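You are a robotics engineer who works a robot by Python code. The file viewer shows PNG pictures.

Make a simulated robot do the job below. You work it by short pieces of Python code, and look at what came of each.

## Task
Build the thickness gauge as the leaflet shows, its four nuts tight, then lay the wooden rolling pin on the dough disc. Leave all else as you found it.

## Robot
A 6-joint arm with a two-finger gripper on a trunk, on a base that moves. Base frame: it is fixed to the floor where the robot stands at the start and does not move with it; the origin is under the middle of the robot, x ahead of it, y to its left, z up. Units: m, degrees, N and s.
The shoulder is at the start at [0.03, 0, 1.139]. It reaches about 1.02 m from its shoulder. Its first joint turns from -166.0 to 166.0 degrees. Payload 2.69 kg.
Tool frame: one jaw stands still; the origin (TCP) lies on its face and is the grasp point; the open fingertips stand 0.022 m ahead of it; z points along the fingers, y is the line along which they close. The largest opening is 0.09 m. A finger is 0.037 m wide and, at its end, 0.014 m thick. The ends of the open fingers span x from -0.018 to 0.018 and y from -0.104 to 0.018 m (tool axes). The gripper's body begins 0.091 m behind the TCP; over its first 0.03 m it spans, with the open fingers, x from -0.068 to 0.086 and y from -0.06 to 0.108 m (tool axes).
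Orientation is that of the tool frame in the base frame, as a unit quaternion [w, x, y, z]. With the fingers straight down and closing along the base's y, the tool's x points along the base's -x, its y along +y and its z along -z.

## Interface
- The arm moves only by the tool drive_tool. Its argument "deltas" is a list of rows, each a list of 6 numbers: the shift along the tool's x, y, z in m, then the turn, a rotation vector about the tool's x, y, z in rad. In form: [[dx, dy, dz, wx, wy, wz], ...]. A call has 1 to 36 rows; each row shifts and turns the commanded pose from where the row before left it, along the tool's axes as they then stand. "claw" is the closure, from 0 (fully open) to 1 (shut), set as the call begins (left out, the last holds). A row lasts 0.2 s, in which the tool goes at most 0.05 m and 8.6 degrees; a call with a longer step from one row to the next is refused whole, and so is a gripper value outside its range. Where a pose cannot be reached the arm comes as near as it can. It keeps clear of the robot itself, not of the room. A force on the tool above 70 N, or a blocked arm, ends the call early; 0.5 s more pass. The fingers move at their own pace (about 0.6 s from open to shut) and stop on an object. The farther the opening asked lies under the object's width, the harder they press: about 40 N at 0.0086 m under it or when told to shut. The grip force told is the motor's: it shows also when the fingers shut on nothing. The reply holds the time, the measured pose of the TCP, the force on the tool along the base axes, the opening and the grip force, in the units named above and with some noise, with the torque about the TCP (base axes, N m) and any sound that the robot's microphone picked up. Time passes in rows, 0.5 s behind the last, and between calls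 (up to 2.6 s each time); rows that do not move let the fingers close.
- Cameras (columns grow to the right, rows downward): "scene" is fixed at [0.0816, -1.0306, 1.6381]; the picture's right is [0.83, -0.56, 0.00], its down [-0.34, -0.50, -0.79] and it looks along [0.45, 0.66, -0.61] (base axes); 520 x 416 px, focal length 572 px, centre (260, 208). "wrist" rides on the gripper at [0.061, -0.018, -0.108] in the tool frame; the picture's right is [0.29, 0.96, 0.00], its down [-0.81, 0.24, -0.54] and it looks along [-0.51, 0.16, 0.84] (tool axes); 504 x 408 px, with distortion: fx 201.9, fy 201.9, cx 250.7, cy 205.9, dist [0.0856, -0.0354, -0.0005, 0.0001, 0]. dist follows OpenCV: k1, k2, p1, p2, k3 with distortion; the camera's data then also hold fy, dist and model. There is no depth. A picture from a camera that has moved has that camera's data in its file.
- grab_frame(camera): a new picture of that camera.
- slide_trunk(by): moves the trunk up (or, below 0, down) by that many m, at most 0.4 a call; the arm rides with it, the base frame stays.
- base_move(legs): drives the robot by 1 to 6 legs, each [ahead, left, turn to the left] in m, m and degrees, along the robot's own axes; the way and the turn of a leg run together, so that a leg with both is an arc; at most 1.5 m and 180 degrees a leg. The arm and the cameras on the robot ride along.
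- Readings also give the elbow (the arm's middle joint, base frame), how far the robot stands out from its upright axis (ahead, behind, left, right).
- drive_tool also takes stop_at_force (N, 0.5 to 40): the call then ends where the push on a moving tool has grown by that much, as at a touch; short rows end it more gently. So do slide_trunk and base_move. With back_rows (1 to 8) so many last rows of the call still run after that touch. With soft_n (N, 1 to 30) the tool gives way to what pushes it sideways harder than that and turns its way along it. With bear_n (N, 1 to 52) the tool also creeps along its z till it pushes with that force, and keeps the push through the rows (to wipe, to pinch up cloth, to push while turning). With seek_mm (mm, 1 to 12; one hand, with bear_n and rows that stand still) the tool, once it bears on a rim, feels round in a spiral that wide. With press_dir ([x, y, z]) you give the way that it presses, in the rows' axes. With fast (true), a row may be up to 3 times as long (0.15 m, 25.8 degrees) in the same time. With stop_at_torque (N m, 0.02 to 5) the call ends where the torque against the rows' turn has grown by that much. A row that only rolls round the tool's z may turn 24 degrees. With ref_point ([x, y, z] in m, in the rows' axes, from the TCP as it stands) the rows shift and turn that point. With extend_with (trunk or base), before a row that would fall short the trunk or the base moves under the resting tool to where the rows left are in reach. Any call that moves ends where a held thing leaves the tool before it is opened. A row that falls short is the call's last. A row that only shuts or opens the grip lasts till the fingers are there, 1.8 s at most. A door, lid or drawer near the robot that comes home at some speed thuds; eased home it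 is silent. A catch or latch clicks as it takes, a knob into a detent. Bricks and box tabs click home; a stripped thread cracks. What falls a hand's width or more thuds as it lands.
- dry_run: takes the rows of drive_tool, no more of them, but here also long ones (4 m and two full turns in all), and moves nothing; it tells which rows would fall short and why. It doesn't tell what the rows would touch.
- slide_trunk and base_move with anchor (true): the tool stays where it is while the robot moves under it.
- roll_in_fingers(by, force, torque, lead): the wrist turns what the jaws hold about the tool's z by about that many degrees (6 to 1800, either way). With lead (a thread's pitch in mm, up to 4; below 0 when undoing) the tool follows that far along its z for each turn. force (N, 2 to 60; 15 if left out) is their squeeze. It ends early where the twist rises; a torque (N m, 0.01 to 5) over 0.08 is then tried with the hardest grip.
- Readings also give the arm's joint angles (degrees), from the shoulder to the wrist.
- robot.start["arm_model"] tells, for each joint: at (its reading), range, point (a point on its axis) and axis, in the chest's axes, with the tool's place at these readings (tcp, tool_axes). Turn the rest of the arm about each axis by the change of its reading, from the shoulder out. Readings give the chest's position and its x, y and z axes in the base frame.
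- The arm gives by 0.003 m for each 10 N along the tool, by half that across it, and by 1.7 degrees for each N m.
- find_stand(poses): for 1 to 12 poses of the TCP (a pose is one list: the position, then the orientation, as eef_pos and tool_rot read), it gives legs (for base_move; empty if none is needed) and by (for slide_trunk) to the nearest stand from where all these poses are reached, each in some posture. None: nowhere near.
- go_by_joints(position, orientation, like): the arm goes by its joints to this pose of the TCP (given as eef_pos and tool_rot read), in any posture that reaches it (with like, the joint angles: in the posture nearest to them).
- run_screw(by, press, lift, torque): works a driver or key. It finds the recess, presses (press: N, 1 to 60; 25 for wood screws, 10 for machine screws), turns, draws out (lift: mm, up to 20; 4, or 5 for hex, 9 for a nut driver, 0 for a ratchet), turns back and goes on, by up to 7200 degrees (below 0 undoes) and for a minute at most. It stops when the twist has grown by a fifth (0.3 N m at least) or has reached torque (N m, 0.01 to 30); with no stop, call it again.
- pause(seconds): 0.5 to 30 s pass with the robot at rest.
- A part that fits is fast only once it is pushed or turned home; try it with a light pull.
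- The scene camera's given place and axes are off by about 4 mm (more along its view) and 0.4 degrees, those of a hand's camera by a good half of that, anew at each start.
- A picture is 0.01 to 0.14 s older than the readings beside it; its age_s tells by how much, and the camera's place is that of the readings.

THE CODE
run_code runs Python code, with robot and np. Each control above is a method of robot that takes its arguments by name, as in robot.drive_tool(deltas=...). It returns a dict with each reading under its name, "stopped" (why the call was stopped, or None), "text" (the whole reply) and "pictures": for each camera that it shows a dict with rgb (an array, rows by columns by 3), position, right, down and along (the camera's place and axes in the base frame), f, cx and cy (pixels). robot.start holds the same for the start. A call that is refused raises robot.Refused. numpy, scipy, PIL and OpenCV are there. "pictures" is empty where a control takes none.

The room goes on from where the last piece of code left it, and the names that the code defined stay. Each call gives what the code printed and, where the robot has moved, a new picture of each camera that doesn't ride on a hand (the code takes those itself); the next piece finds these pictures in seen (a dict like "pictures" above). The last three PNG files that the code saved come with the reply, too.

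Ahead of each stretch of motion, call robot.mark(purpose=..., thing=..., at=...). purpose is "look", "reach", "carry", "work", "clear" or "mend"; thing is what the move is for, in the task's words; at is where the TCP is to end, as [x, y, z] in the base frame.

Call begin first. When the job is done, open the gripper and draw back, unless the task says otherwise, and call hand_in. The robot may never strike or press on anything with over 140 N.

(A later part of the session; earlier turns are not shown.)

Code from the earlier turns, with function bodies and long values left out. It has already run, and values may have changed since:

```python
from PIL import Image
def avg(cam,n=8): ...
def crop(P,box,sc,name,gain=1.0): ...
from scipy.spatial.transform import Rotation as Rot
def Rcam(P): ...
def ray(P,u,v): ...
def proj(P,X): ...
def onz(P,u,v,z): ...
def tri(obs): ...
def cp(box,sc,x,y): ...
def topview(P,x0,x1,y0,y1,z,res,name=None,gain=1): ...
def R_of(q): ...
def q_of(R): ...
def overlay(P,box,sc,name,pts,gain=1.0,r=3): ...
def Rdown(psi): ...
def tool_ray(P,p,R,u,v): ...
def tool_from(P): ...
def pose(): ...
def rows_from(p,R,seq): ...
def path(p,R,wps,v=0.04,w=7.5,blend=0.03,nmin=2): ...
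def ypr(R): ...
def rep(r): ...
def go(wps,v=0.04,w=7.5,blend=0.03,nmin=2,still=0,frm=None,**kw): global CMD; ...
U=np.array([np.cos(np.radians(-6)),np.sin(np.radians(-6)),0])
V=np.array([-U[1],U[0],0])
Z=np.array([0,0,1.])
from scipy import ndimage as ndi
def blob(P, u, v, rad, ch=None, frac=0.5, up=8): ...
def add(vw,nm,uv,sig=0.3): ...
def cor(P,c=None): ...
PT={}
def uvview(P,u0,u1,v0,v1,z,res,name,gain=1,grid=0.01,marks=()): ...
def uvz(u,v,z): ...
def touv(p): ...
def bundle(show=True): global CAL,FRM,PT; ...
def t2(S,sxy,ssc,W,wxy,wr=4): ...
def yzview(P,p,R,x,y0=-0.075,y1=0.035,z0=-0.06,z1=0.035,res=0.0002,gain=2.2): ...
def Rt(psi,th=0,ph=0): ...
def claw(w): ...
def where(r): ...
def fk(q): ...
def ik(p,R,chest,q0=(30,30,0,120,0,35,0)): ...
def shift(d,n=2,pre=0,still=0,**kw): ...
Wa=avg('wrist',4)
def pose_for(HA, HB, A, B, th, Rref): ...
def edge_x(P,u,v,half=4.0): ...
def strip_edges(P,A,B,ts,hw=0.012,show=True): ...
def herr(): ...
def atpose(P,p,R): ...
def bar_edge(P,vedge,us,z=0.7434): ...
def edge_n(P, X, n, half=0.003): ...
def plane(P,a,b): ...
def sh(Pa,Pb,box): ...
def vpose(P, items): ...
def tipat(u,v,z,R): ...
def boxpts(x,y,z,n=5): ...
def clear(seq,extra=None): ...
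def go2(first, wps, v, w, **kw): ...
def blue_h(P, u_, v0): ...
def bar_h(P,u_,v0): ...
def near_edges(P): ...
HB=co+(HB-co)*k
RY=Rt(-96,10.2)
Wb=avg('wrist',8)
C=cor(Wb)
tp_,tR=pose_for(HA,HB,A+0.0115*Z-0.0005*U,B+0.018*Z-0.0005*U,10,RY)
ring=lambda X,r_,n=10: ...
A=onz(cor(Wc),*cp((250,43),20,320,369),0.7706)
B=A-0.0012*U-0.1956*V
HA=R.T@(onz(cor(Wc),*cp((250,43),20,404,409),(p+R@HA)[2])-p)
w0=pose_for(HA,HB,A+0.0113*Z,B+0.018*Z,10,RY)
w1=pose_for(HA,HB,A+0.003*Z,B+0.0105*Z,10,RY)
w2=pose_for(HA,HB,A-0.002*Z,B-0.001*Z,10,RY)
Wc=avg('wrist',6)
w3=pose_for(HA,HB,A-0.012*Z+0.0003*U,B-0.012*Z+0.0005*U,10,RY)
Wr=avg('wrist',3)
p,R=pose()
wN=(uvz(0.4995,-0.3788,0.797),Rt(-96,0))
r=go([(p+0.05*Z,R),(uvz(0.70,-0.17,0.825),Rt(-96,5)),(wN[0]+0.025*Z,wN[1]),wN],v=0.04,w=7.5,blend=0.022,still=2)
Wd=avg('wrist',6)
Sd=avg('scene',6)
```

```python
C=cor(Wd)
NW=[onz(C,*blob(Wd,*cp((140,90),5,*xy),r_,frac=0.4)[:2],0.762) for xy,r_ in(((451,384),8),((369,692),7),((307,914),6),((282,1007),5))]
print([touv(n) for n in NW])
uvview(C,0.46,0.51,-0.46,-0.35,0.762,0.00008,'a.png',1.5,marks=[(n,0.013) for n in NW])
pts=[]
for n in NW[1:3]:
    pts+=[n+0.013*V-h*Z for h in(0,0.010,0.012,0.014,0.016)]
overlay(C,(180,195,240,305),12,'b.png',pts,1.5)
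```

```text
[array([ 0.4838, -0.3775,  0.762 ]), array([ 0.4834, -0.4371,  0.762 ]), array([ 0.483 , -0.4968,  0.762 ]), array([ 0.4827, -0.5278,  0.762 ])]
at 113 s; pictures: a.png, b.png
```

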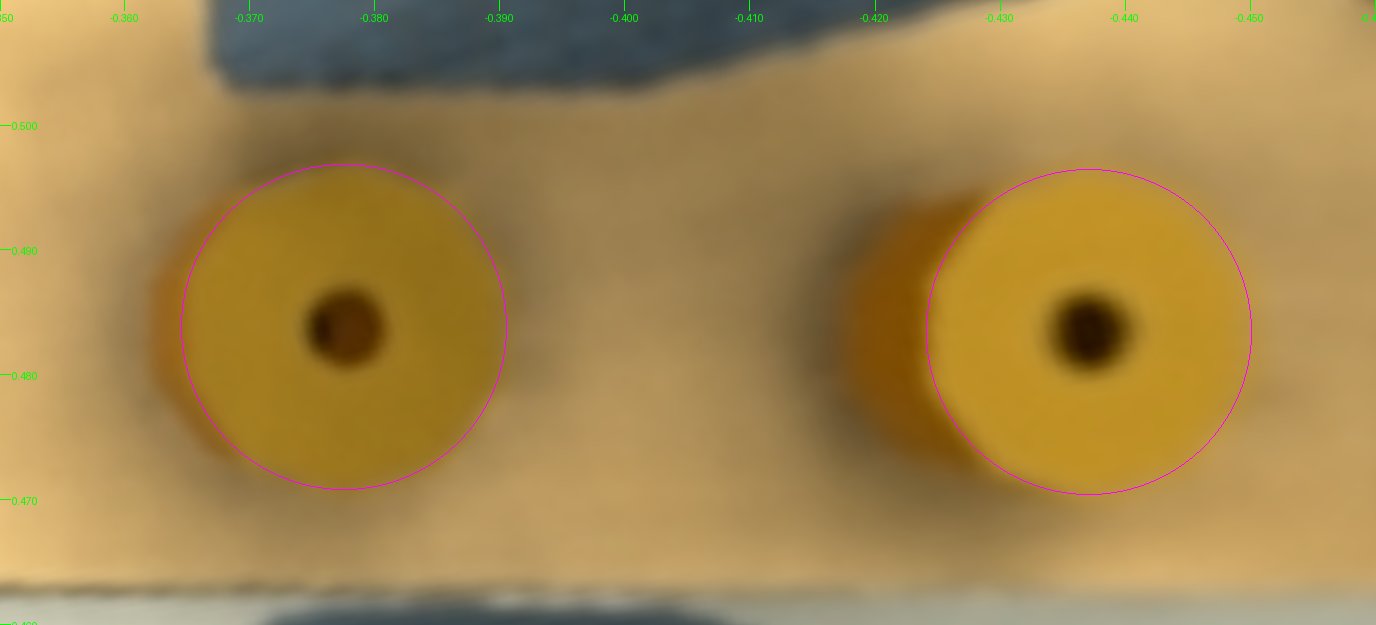

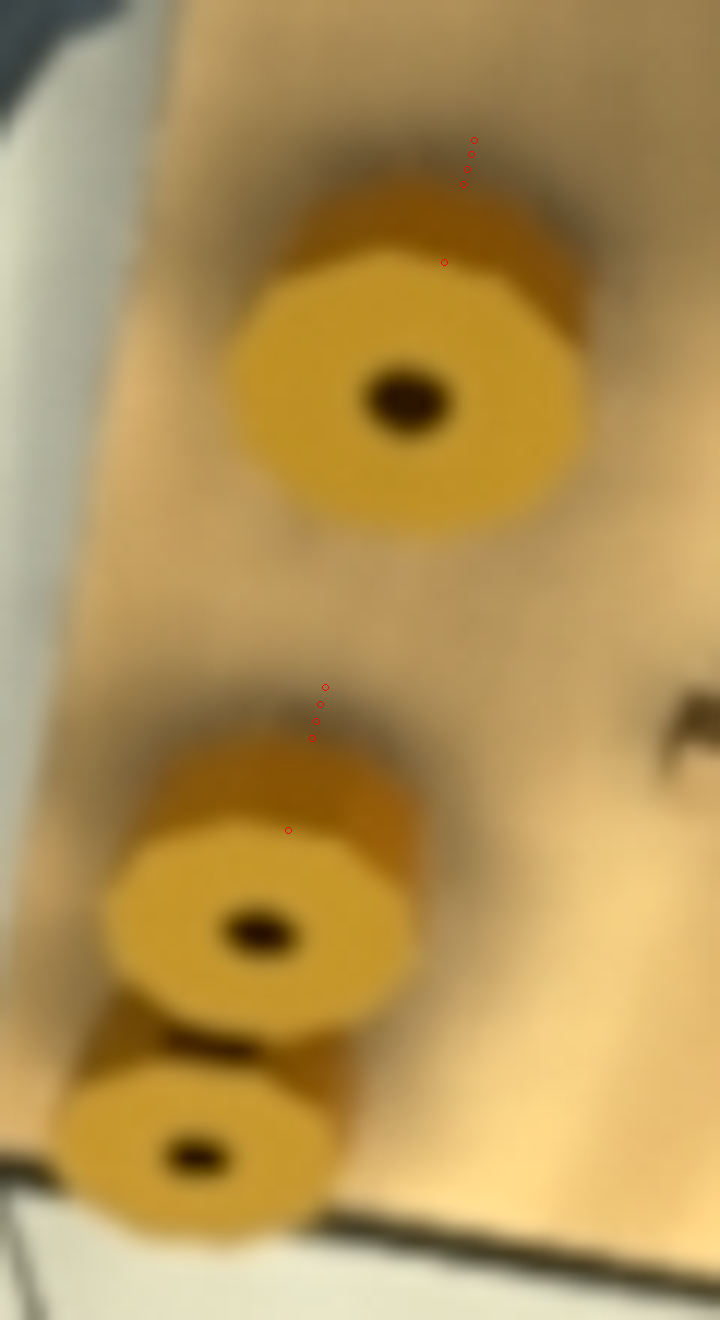

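```python
n=touv(NW[0])
r=go([(uvz(n[0]+0.0155,n[1],0.779),Rt(-96.2)),(uvz(n[0]+0.0135,n[1],0.7685),Rt(-96.2))],v=0.005,blend=0.002,stop_at_force=5);where(r)
Wg0=avg('wrist',3)
if pose()[0][2]<0.7715:
    r=rep(robot.drive_tool(deltas=[[0]*6]*2,claw=claw(0.021)))
Wg=avg('wrist',4)
crop(Wg0,(170,130,300,240),8,'a.png',1.6);crop(Wg,(170,130,300,240),8,'b.png',1.6)
Sg=avg('scene',4);crop(Sg,(200,310,270,380),12,'c.png',1.6)
```

```text
t 114.7 stop None pos [ 0.4543 -0.4266  0.7704] ypr [-96.39  -0.36   0.16] F [-0.4, 0.8, 0.3] T [-0.02, 0.02, 0.04] w 0.035 ff 0.0
    {"joints allow a turn about the tool's z of": [130.0, -210.0]}
uv [ 0.4964 -0.3768  0.7704] [ 0.4963 -0.3761  0.7698]
t 115.7 stop None pos [ 0.4545 -0.427   0.7701] ypr [-96.41  -0.16   0.01] F [0.4, -0.4, -0.2] T [0.01, -0.01, 0.0] w 0.0258 ff 19.8
    {'mean force': [0.18, -0.37, -0.18], "joints allow a turn about the tool's z of": [130.0, -210.0]}
at 116 s; pictures: scene, a.png, b.png, c.png
```

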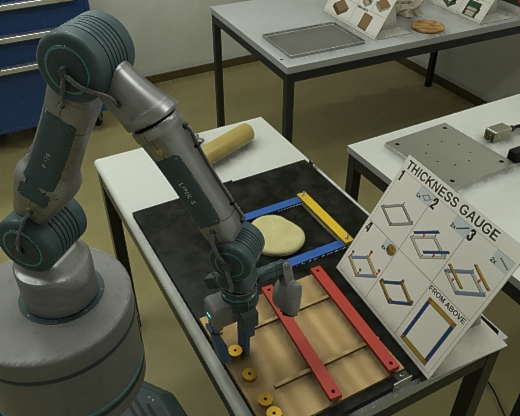

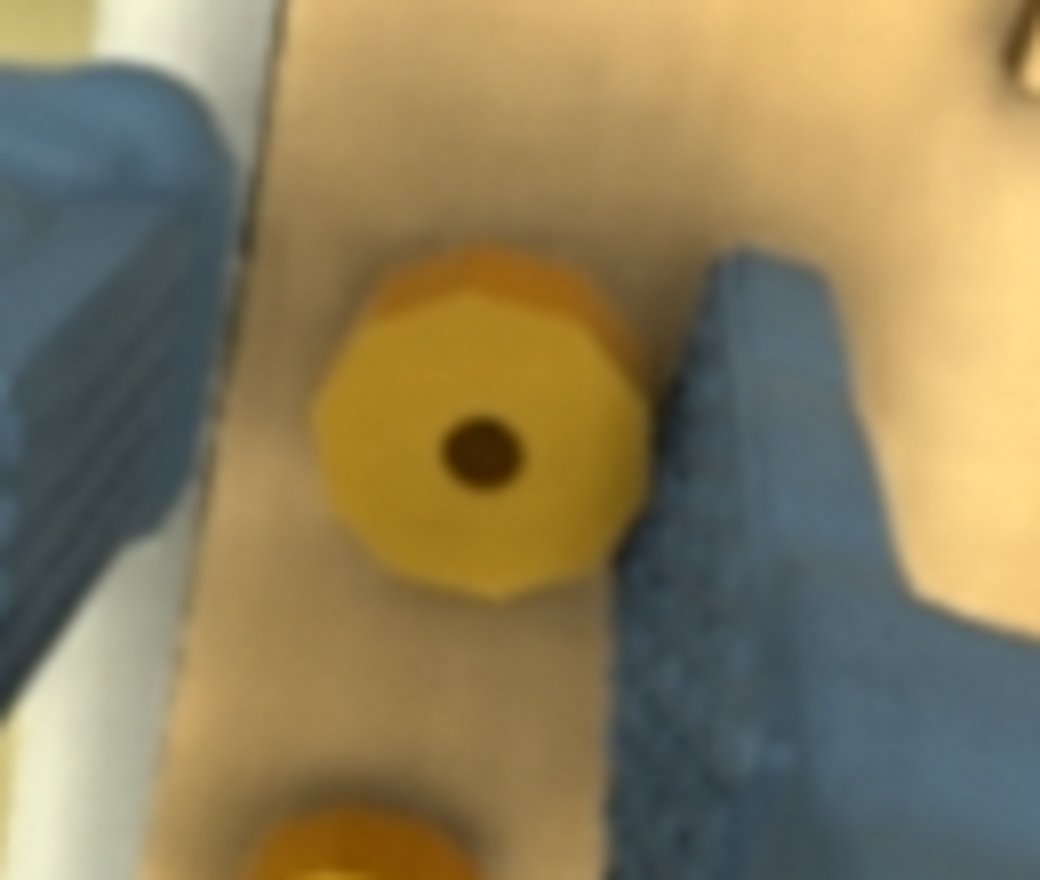

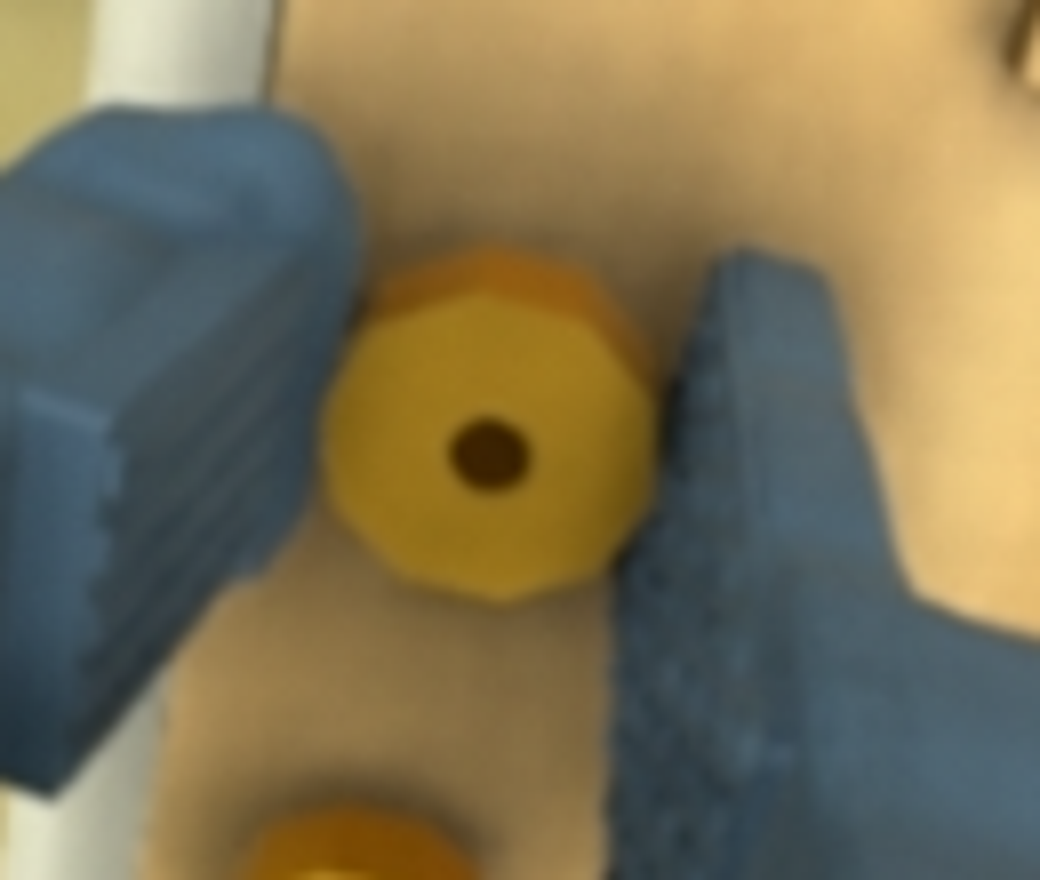

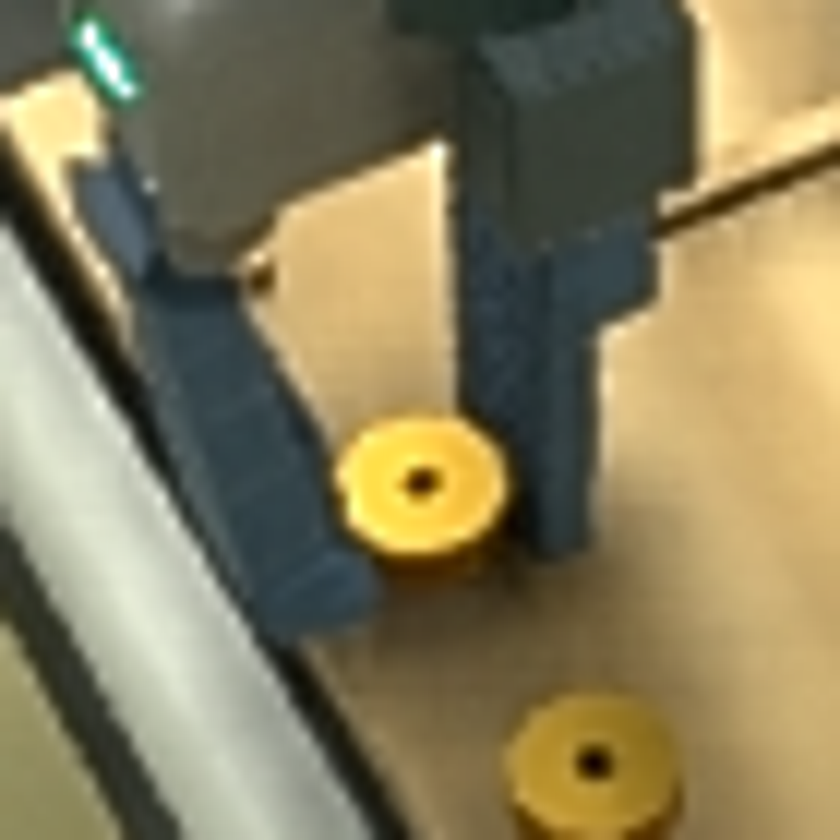

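```python
def nut_in_tool(P,zt):
    p,R=tool_from(P);b=blob(P,230.8,186.4,9,frac=0.4);o,d=tool_ray(cor(P),p,R,*b[:2]);h=o+d*(zt-o[2])/d[2];print('nut px',np.round(b,2),'tool',h);return h
p,R=pose();HN=nut_in_tool(Wg,0.0077)
A=PT['tNR'].copy();RN=Rt(-6.2)
robot.mark(purpose='carry',thing='first nut',at=[float(x) for x in A+0.012*Z-RN@HN])
wH=(A+0.062*Z-RN@HN,RN)
r=go([(p+0.045*Z,R),wH],v=0.035,w=7.5,blend=0.02,still=3);where(r)
Wb=avg('wrist',6);Sb=avg('scene',8);nut_in_tool(Wb,0.0077)
overlay(cor(Wb),(170,100,320,230),8,'a.png',[PT['tNR']]+[PT['tNR']-0.0146*Z+0.012*(a*U+b*V) for a,b in((-1,-1),(1,-1),(-1,3),(1,3))],1.3)
crop(Sb,(215,215,285,300),12,'b.png',1.6)
crop(Sb,(205,320,275,385),12,'c.png',1.3)
```

```text
nut px [230.84 186.54   9.96] tool [-0.0008 -0.0129  0.0077]
t 119.6 stop None pos [ 0.5686 -0.2561  0.84  ] ypr [-6.18  0.03 -0.03] F [0.1, 0.1, -0.2] T [0.01, 0.01, 0.01] w 0.0258 ff 20.2
    {'mean force': [-0.07, 0.05, -0.17], "joints allow a turn about the tool's z of": [190.0, -150.0]}
uv [ 0.5923 -0.1953  0.84  ] [ 0.5918 -0.1952  0.8398]
nut px [231.05 186.45   9.52] tool [-0.0007 -0.0128  0.0077]
at 120 s; pictures: scene, a.png, b.png, c.png
```

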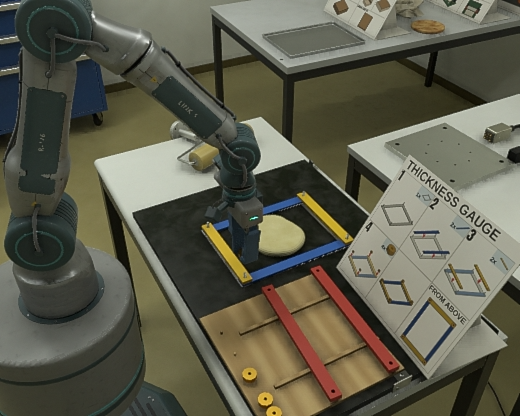

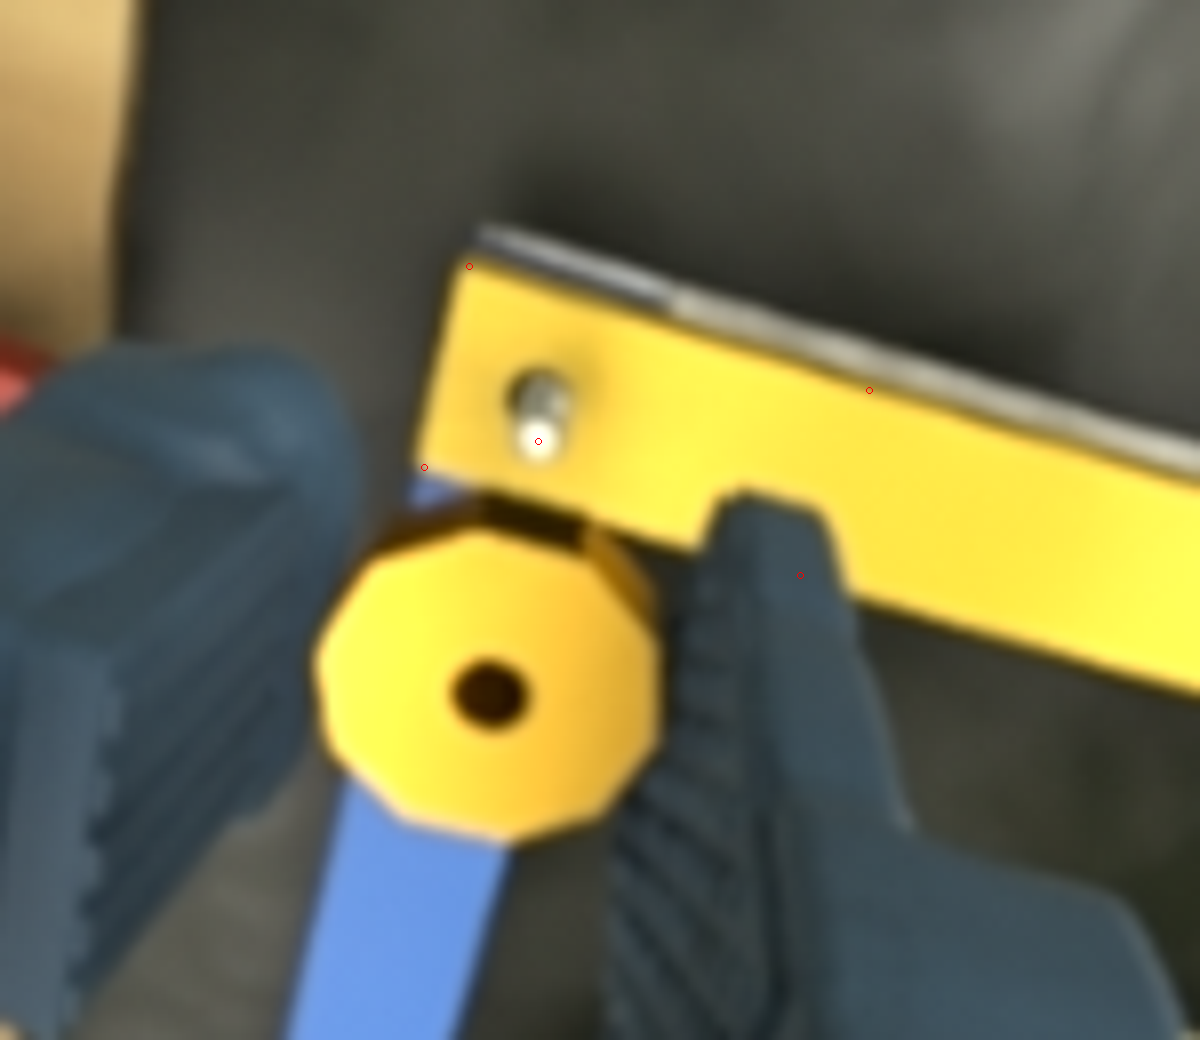

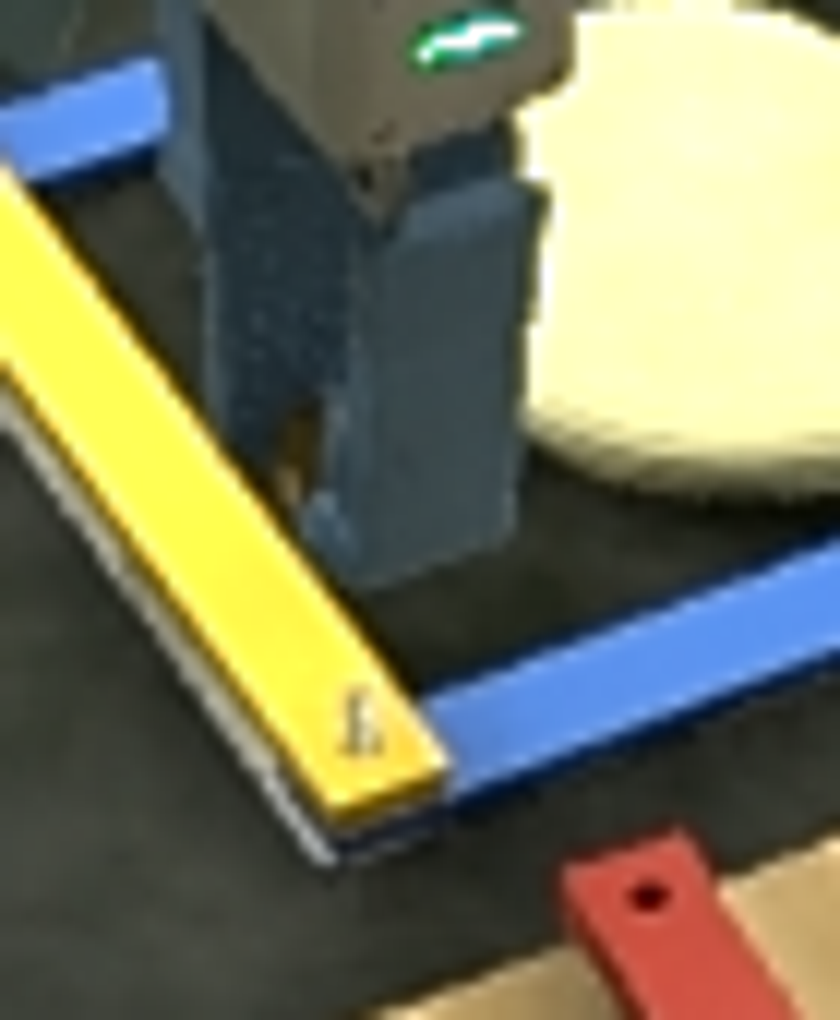

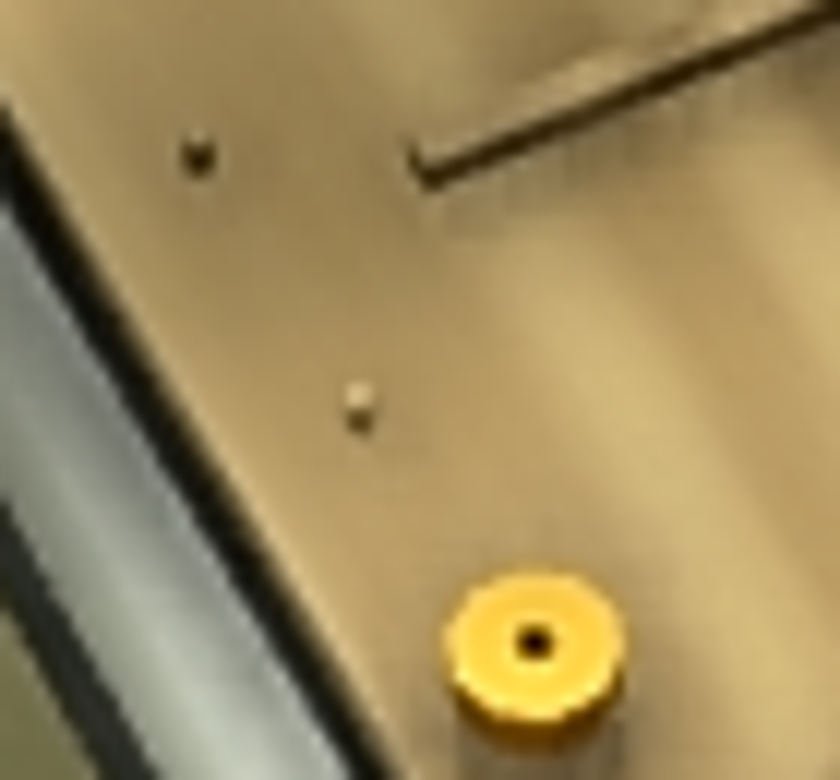

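```python
A=onz(cor(Wb),*cp((170,100),8,538,441),0.7706);print(touv(A))
def yel_edges(P,u0,v0,su,sv,vs,us):
    # near or far long edge and end edge of a yellow strip
    e1=[edge_n(P,uvz(u0+su*0.012,v0+d,0.756),U,0.002) for d in vs];e2=[edge_n(P,uvz(u0+d,v0+sv*0.0125,0.756),V,0.003) for d in us]
    return np.round(e1,4),np.round(e2,4)
print(yel_edges(Wb,0.5933,-0.208,-1,-1,(-0.005,0.005,0.02,0.03),(-0.009,-0.006)))
tp_=A+0.0195*Z-RN@HN
r=go([(tp_,RN)],v=0.015,still=2);where(r)
Wc=avg('wrist',6);p,R=pose();print(touv(p+R@HN))
print(yel_edges(Wc,0.5933,-0.208,-1,-1,(-0.005,0.005,0.02,0.03),(-0.009,-0.006)))
overlay(cor(Wc),(170,100,320,230),8,'a.png',[PT['tNR']]+[PT['tNR']-0.0146*Z+0.012*(a*U+b*V) for a,b in((-1,-1),(1,-1),(-1,3),(1,3))],1.3)
```

```text
[ 0.5932 -0.2081  0.7706]
(array([0.5813, 0.5812, 0.5817, 0.5817]), array([-0.221, -0.221]))
t 121.1 stop None pos [ 0.5696 -0.2564  0.7976] ypr [-6.15  0.05 -0.04] F [0.3, 0.3, 0.7] T [0.03, 0.0, 0.01] w 0.0258 ff 19.5
    {'mean force': [-0.3, 0.36, -0.59], "joints allow a turn about the tool's z of": [190.0, -150.0]}
uv [ 0.5933 -0.1955  0.7976] [ 0.5927 -0.1954  0.7978]
[ 0.594  -0.2084  0.7899]
(array([0.5815, 0.5817, 0.5796, 0.582 ]), array([-0.221 , -0.2208]))
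at 121 s; pictures: scene, a.png
```

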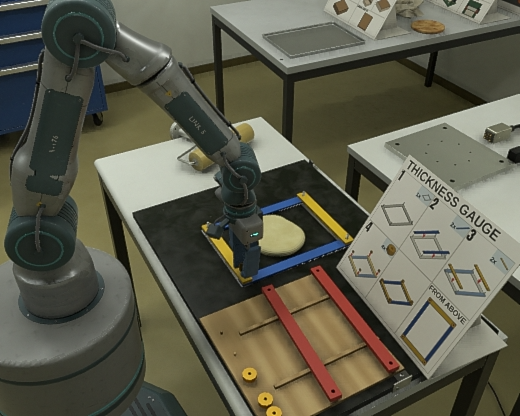

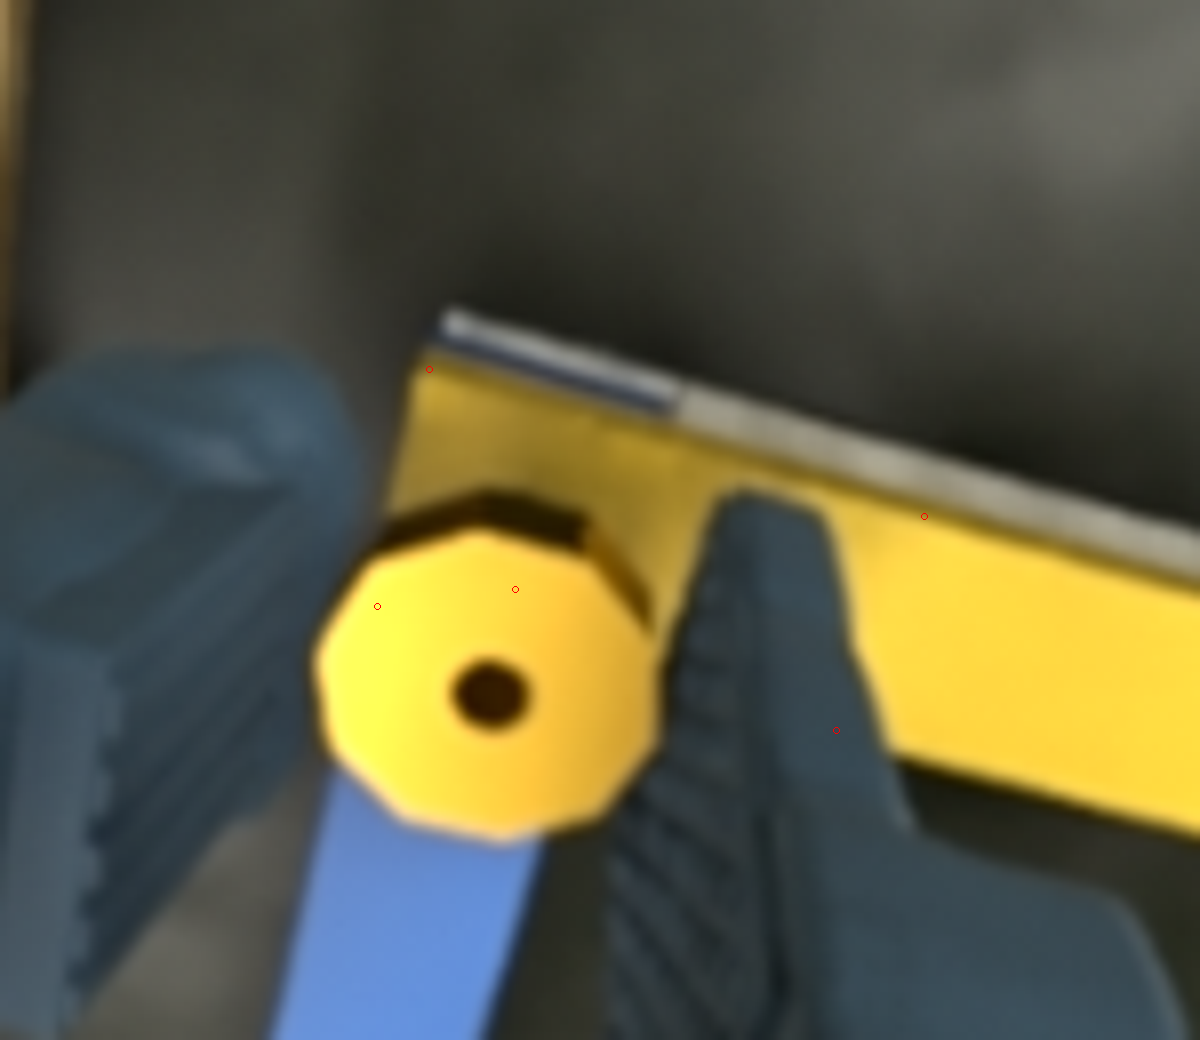

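```python
p,R=pose();q=p-0.0005*U+0.0004*V
r=go2((q,R),[(q-0.015*Z,R)],0.0015,1,stop_at_force=5);where(r)
p,R=pose();print(touv(p+R@HN));Wc=avg('wrist',4);nut_in_tool(Wc,0.0077)
print(yel_edges(Wc,0.5933,-0.208,-1,-1,(-0.005,0.005,0.03),(-0.01,)))
crop(Wc,(170,100,320,230),7,'a.png',1.3)
```

```text
t 124.5 stop None pos [ 0.5685 -0.2549  0.7838] ypr [-6.22  0.12  0.08] F [0.4, -0.4, 4.0] T [0.1, 0.04, 0.0] w 0.0258 ff 20.0
    {'mean force': [-0.65, -0.22, 3.58], "joints allow a turn about the tool's z of": [190.0, -150.0]}
uv [ 0.592  -0.194   0.7838] [ 0.592  -0.1934  0.7831]
[ 0.5927 -0.2069  0.7761]
nut px [230.91 186.75   9.14] tool [-0.0009 -0.0128  0.0077]
(array([0.5816, 0.582 , 0.5815]), array([-0.2191]))
at 125 s; pictures: scene, a.png
```

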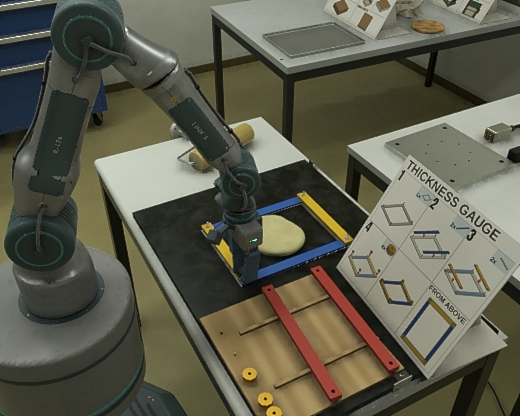

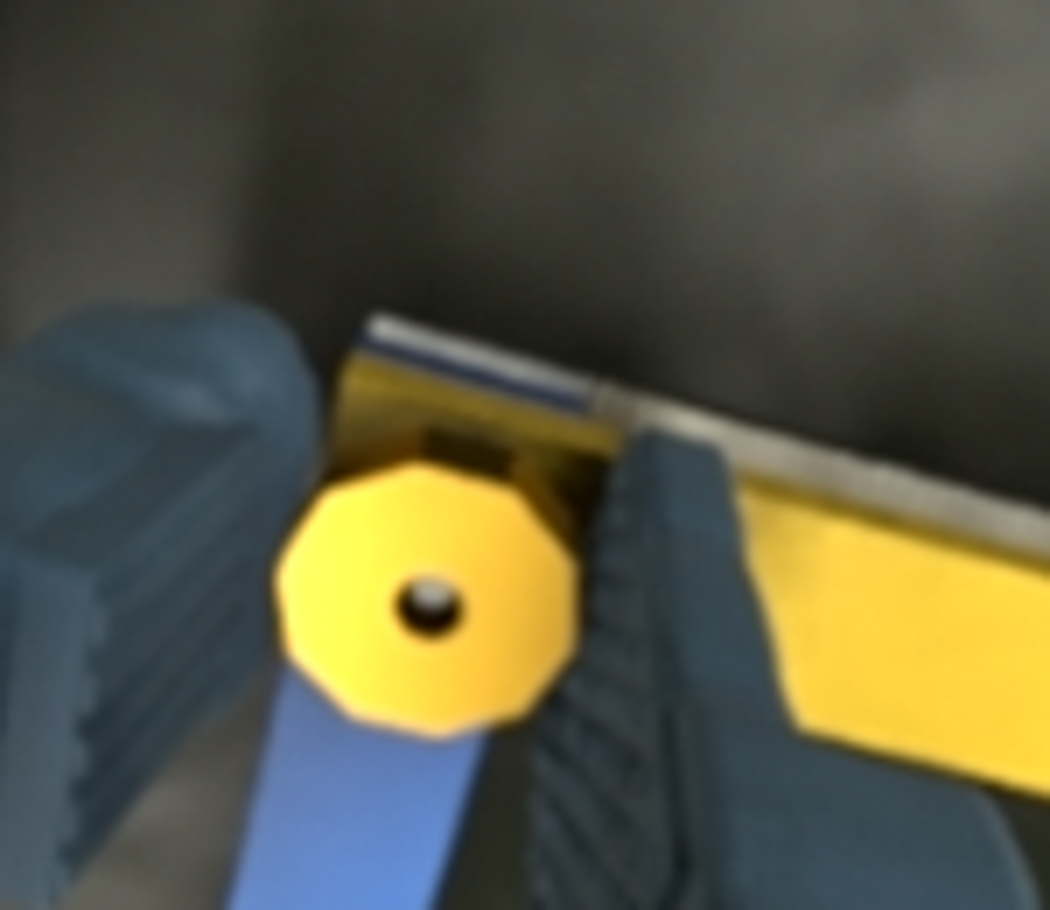

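```python
robot.mark(purpose='work',thing='first nut',at=[float(x) for x in p-0.006*Z])
r=rep(robot.roll_in_fingers(by=18,force=15,lead=1.0));where(r);print(r['text'])
p,R=pose();print(touv(p+R@HN));Wc=avg('wrist',4);crop(Wc,(170,100,320,230),7,'a.png',1.3)
Sc=avg('scene',4);print(sh(Sb,Sc,(290,185,322,217)),sh(Sb,Sc,(320,220,352,252)))
```

```text
t 127.1 stop None pos [ 0.5705 -0.2542  0.7804] ypr [-23.9    0.22   0.18] F [1.0, 0.1, 1.1] T [-0.02, 0.02, -0.04] w 0.0405 ff 0.1
    {'mean force': [2.15, -0.89, 3.01], 'fingers rolled': 18.0, 'strokes': 1}
uv [ 0.594  -0.1932  0.7804] [ 0.5929 -0.1931  0.7801]
clock: 127.1
eef_pos: [0.5695, -0.254, 0.7801]
tool_rot: [0.0, 0.206, 0.978, 0.002]
wrist_force: [1.0, 0.1, 1.1]
mean force: [2.15, -0.89, 3.01]
torque: [-0.02, 0.02, -0.04]
gripper_width: 0.0405
finger_force: 0.1
joint angles: [23.7, 16.7, 0.0, 132.4, 0.4, 30.9, -0.1]
elbow: [0.3601, -0.1638, 1.3203]
trunk travel left (down, up): [-0.013, 0.527]
robot x, y, heading: [0.1877, -0.1047, 0.1]
stands out: [0.496, 0.27, 0.27, 0.27]
chest position: [0.1926, -0.1025, 0.9437]
chest axes: [[1.0, 0.0019, -0.0022], [-0.0019, 1.0, 0.0007], [0.0022, -0.0007, 1.0]]
fingers rolled: 18.0
strokes: 1
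[ 0.5907 -0.2056  0.7727]
[-0.05  0.01] [-0.37 -0.09]
at 127 s; pictures: scene, a.png
```

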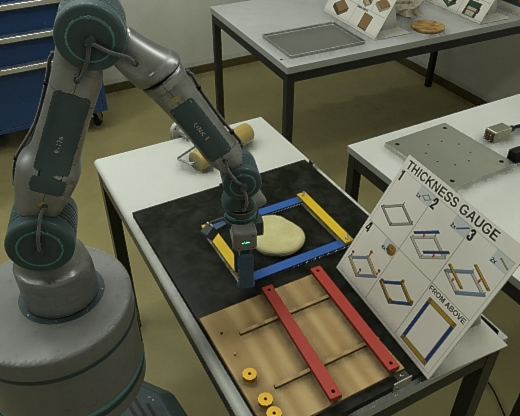

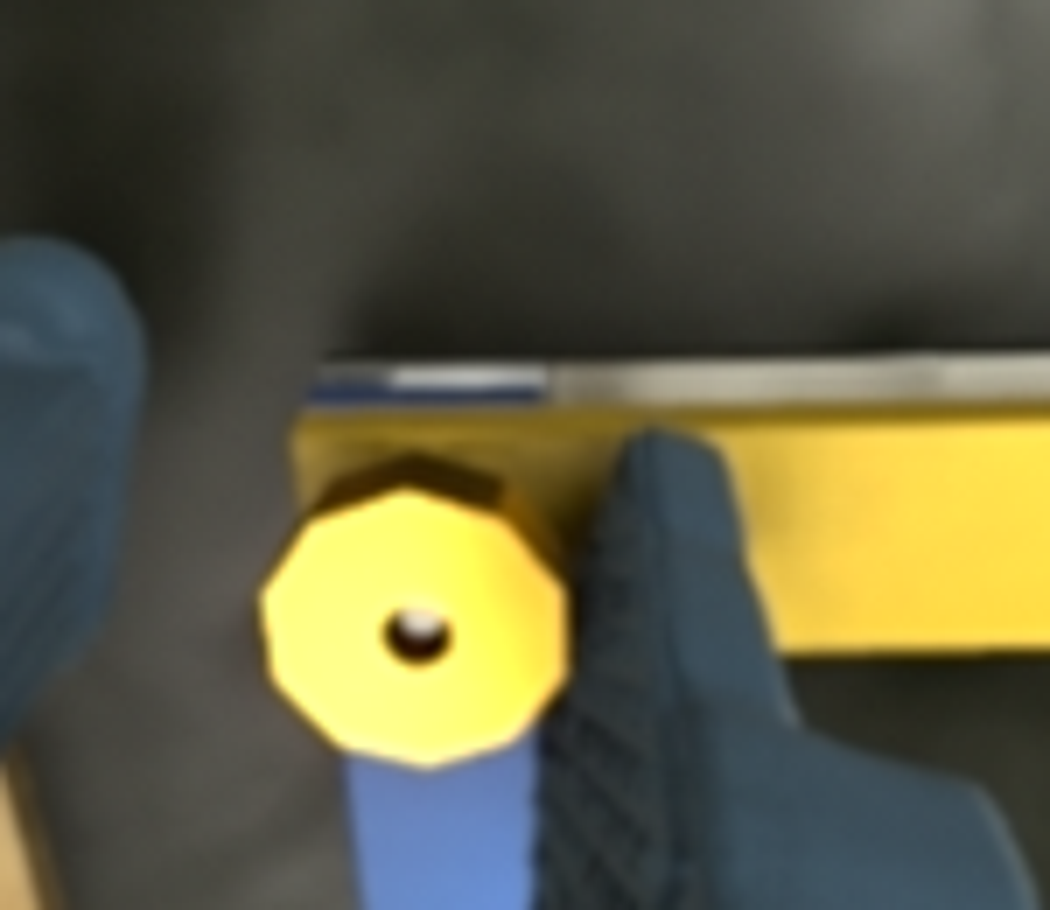

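```python
print(yel_edges(Wc,0.5933,-0.208,-1,-1,(-0.005,0.005,0.03,0.05),(-0.01,)))
print([round(edge_n(Wc,uvz(0.579,v_,0.7434),U,0.002),4) for v_ in(-0.18,-0.15,-0.1,-0.05)],[round(edge_n(Wb,uvz(0.579,v_,0.7434),U,0.002),4) for v_ in(-0.18,-0.15,-0.1,-0.05)])
print(touv(onz(cor(Wc),*cp((170,100),7,418,633),0.776)))
d=np.abs(Sc['rgb']-Sb['rgb']).max(2)
Image.fromarray(np.clip(d*4,0,255).astype(np.uint8)).crop((190,180,370,310)).resize((1260,910),Image.BICUBIC).save('a.png')
crop(Sc,(190,180,370,310),7,'b.png',1.3)
```

```text
(array([0.5819, 0.5824, 0.5803, 0.5808]), array([-0.2194]))
[np.float64(0.5781), np.float64(0.5783), np.float64(0.5786), np.float64(0.5791)] [np.float64(0.5791), np.float64(0.5791), np.float64(0.5795), np.float64(0.5797)]
[ 0.5913 -0.2064  0.776 ]
at 127 s; pictures: a.png, b.png
```

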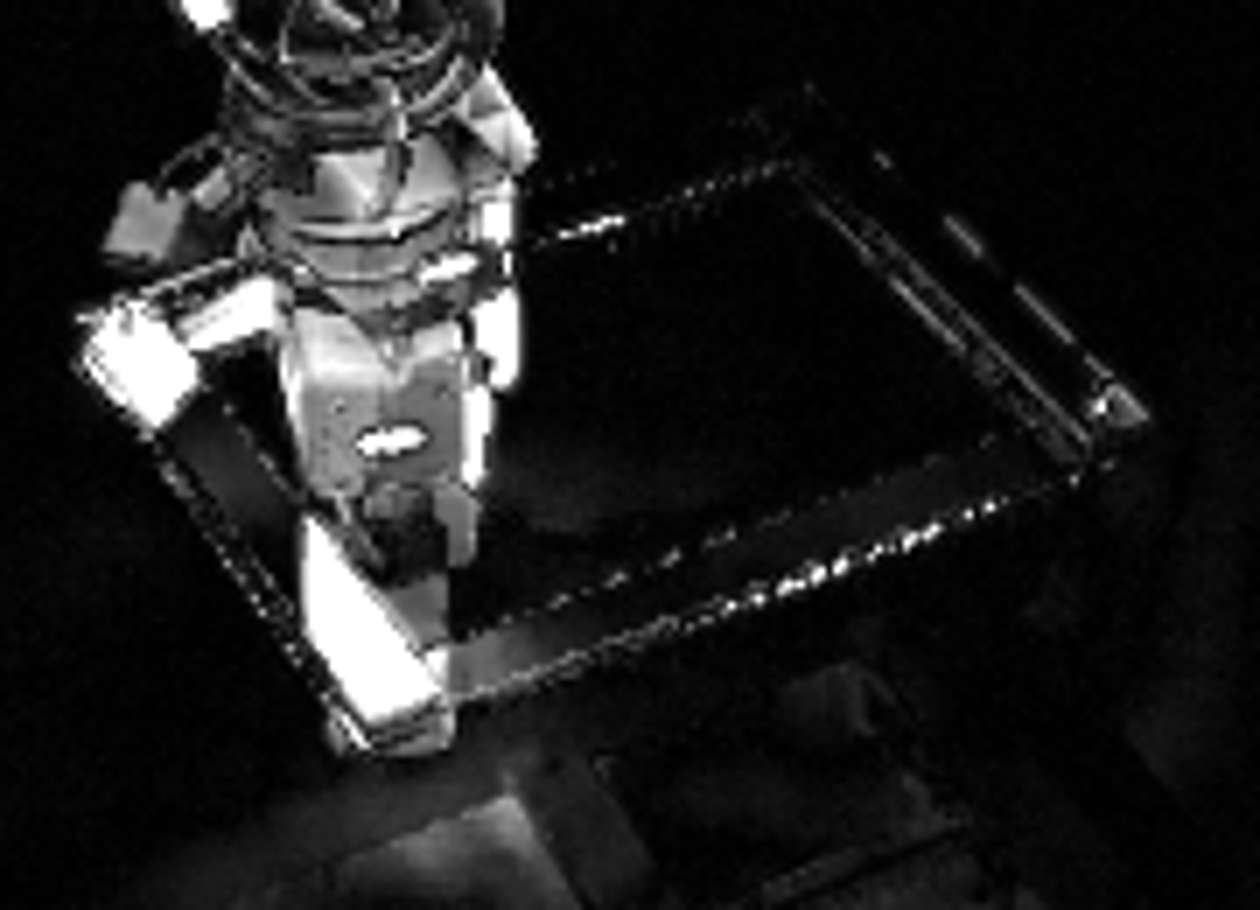

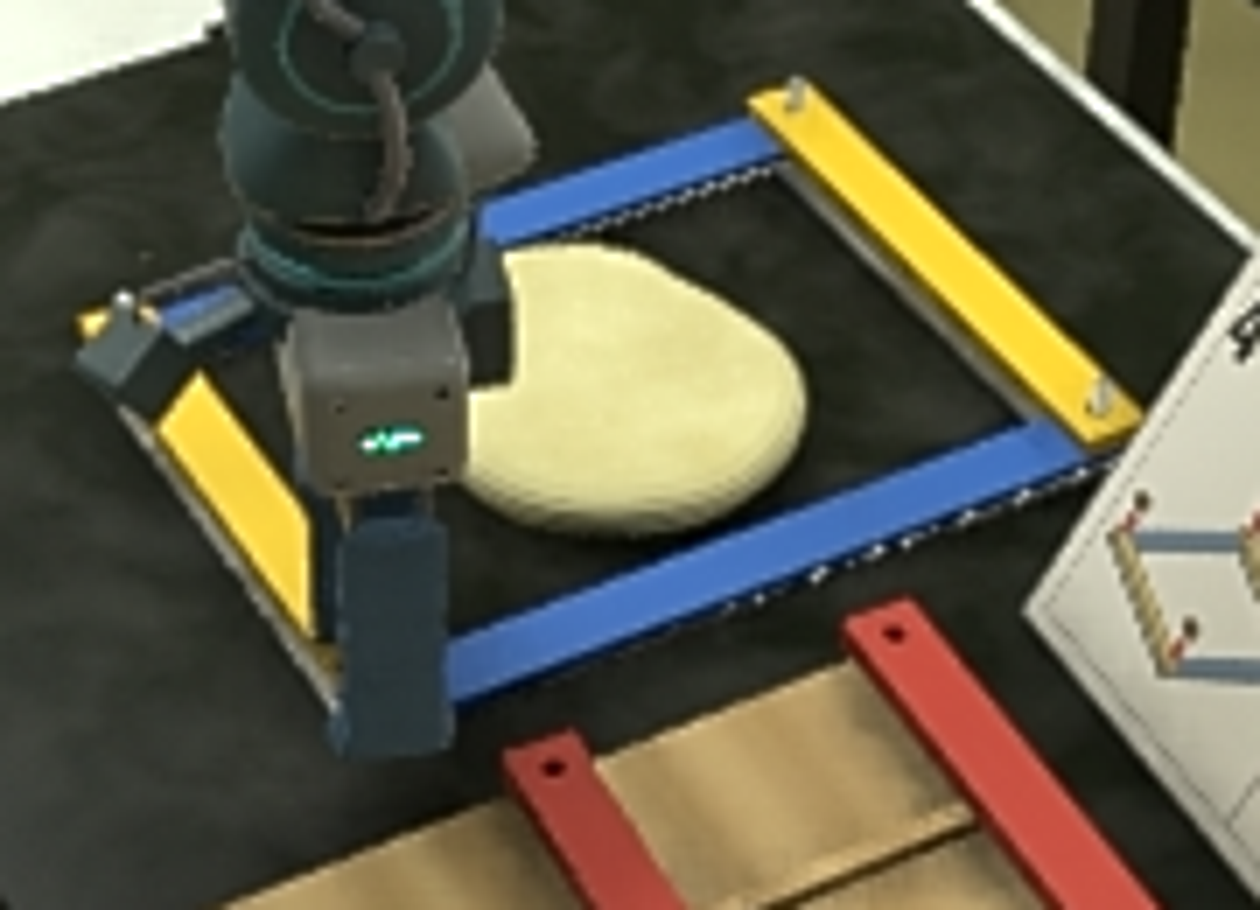

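```python
import time;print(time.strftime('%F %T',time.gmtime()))
CMD=pose()
def drive(seq,pre=0,still=0,**kw):
    global CMD
    rows=[[0.]*6]*pre+rows_from(*CMD,seq)+[[0.]*6]*still
    r=robot.drive_tool(deltas=rows,**kw);CMD=seq[-1] if seq else CMD
    if r['stopped']:CMD=pose()
    return r
def roll(deg,gap,step=22,**kw):
    # pure roll about the nut's axis, hand upright
    global CMD
    n=int(np.ceil(abs(deg)/step))+1;wt=np.ones(n);wt[0]=wt[-1]=0.5;a=np.radians(deg)*wt/wt.sum()
    ref=np.array([0,-0.0128-gap,0.])
    r=robot.drive_tool(deltas=[[0,0,0,0,0,float(x)] for x in a],ref_point=[float(x) for x in ref],**kw)
    p,R=CMD;R2=R@Rot.from_euler('z',deg,degrees=True).as_matrix();CMD=(p+R@ref-R2@ref,R2)
    if r['stopped']:CMD=pose()
    return r
def npose(AX,psi,z,gap=0.,th=0.):
    R=Rt(psi,th);p=AX+Rt(psi)[:,1]*(0.0128+gap);p[2]=z;return p,R
AX=uvz(0.5920,-0.2064,0);psi=ypr(CMD[1])[0];zt=0.7808
r=drive([npose(AX,psi,zt,0.0035)],claw=claw(0.036))
r=rep(roll(-150,0.0035));psi+=150;print(r['joint angles'])
Wa=avg('wrist',3);crop(Wa,(170,130,300,240),6,'a.png',1.2)
```

```text
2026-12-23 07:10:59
Traceback (most recent call last):
  File "code69", line 23, in <module>
    r=rep(roll(-150,0.0035));psi+=150;print(r['joint angles'])
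          ~~~~^^^^^^^^^^^^^
  File "code69", line 15, in roll
    r=robot.drive_tool(deltas=[[0,0,0,0,0,float(x)] for x in a],ref_point=[float(x) for x in ref],**kw)
Refused: row 1 steps farther than a row can; nothing moved
at 128 s; pictures: scene
```

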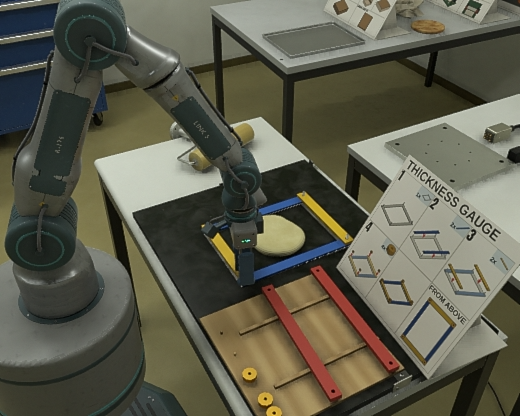

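```python
def arc(AX,ps0,ps1,z0,z1,gap,step,th=0.):
    n=int(np.ceil(abs(ps1-ps0)/step))+1;wt=np.ones(n);wt[0]=wt[-1]=0.5;f=np.cumsum(wt)/wt.sum()
    return [npose(AX,ps0+(ps1-ps0)*t,z0+(z1-z0)*t,gap,th) for t in f]
seq=arc(AX,psi,psi+150,zt,zt,0.0035,18)+[npose(AX,psi+150,zt)]
print(robot.dry_run(deltas=rows_from(*CMD,seq+arc(AX,psi+150,psi-150,zt,zt,0,18)))['text'])
r=rep(drive(seq,fast=True));psi+=150;print(r['joint angles'],touv(CMD[0]));where(r)
Wa=avg('wrist',3);crop(Wa,(170,130,300,240),6,'a.png',1.2)
```

```text
every row is in reach
t 130.6 stop None pos [ 0.5557 -0.276   0.7809] ypr [125.82   0.22   0.01] F [-0.2, 0.6, 1.0] T [0.04, 0.0, 0.02] w 0.0357 ff 0.1
    {"joints allow a turn about the tool's z of": [320.0, -20.0]}
[27.5, 16.2, 0.0, 133.1, 0.0, 30.4, -153.2] [ 0.5825 -0.215   0.7808]
uv [ 0.5815 -0.2164  0.7809] [ 0.5808 -0.215   0.7813]
at 131 s; pictures: scene, a.png
```

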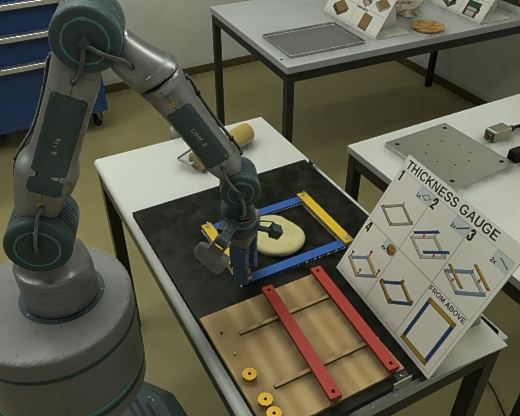

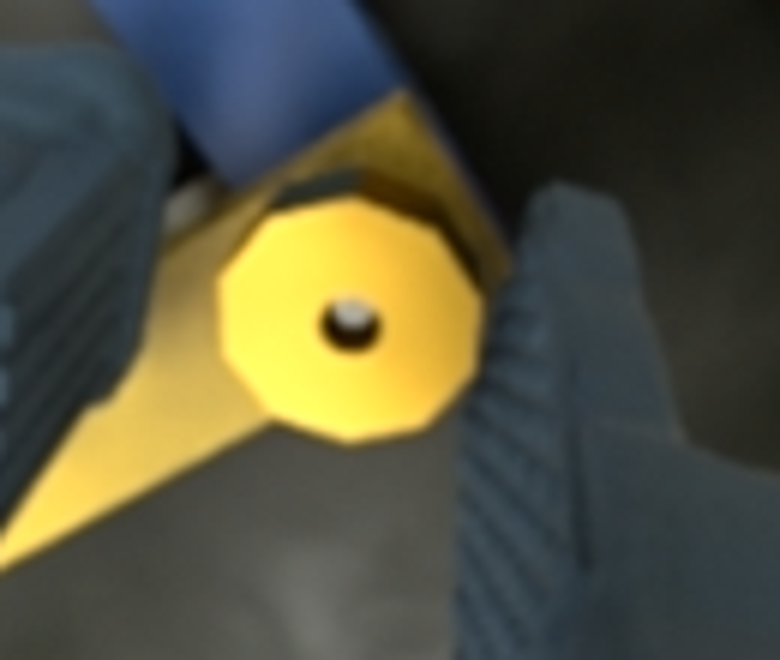

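```python
def fitnut(P,X0,show=None,zfix=None):
    # fit a level decagon (26 mm across flats) to the nut's top face
    C=cor(P);im=P['rgb'];u,v=proj(C,X0)[0]
    yel=np.clip(im[...,0]-im[...,2],0,None);Q={'rgb':np.repeat(yel[...,None],3,2)}
    sm=ndi.gaussian_filter(yel,2.5)-ndi.gaussian_filter(yel,6);iu,iv=int(round(u)),int(round(v));w=sm[iv-9:iv+10,iu-9:iu+10];j=np.unravel_index(w.argmin(),w.shape)
    bu,bv,_=blob(Q,iu-9+j[1],iv-9+j[0],9,ch=0,frac=0.45)
    sm=np.stack([ndi.gaussian_filter(im[...,c],0.5) for c in range(3)],-1)
    def score(z,ph,ret=False):
        c=onz(C,bu,bv,z);a=np.radians(ph+36*np.arange(10))[:,None];t=np.linspace(-0.0036,0.0036,5)[None]
        n=np.stack([np.cos(a)+0*t,np.sin(a)+0*t,0*a+0*t],-1).reshape(-1,3);tt=np.stack([-np.sin(a)*t,np.cos(a)*t,0*a+0*t],-1).reshape(-1,3)
        X=c+0.013*n+tt
        if ret:return X
        a_,b_=proj(C,X-0.0005*n),proj(C,X+0.0005*n)
        f=lambda q:np.stack([ndi.map_coordinates(sm[...,k],[q[:,1],q[:,0]],order=1) for k in range(2)],-1)
        return (f(a_)-f(b_)).sum(1).mean()
    best=max(((score(z,ph),z,ph) for z in X0[2]+np.arange(-0.006,0.0061,0.001) for ph in np.arange(0,36,1.5)))
    z=best[1] if zfix is None else zfix
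    if show:overlay(C,(170,130,300,240),7,show,list(score(best[1],best[2],True))+[onz(C,bu,bv,z)],1.1,r=2)
    return onz(C,bu,bv,z),best[2],best[1],(round(bu,2),round(bv,2))
for P,nm in((Wc,'a.png'),(Wa,'b.png')):
    c,ph,zf,px=fitnut(P,AX+0.776*Z,nm,0.776);print(touv(c),ph,zf,px,(ypr(tool_from(P)[1])[0]+90)%36)
X,e=tri([(cor(P),*fitnut(P,AX+0.776*Z)[3]) for P in(Wc,Wa)]);print(touv(X),e)
c,ph,zf,px=fitnut(Wg,NW[0]);print(zf)
```

```text
[ 0.5914 -0.2065  0.776 ] 12.0 0.776 (np.float64(229.03), np.float64(190.11)) 30.103261388954422
[ 0.5942 -0.208   0.776 ] 12.0 0.775 (np.float64(228.04), np.float64(183.58)) 35.81954515281967
[ 0.5931 -0.2069  0.7729] [0.0, 0.0]
0.762
at 131 s; pictures: a.png, b.png
```

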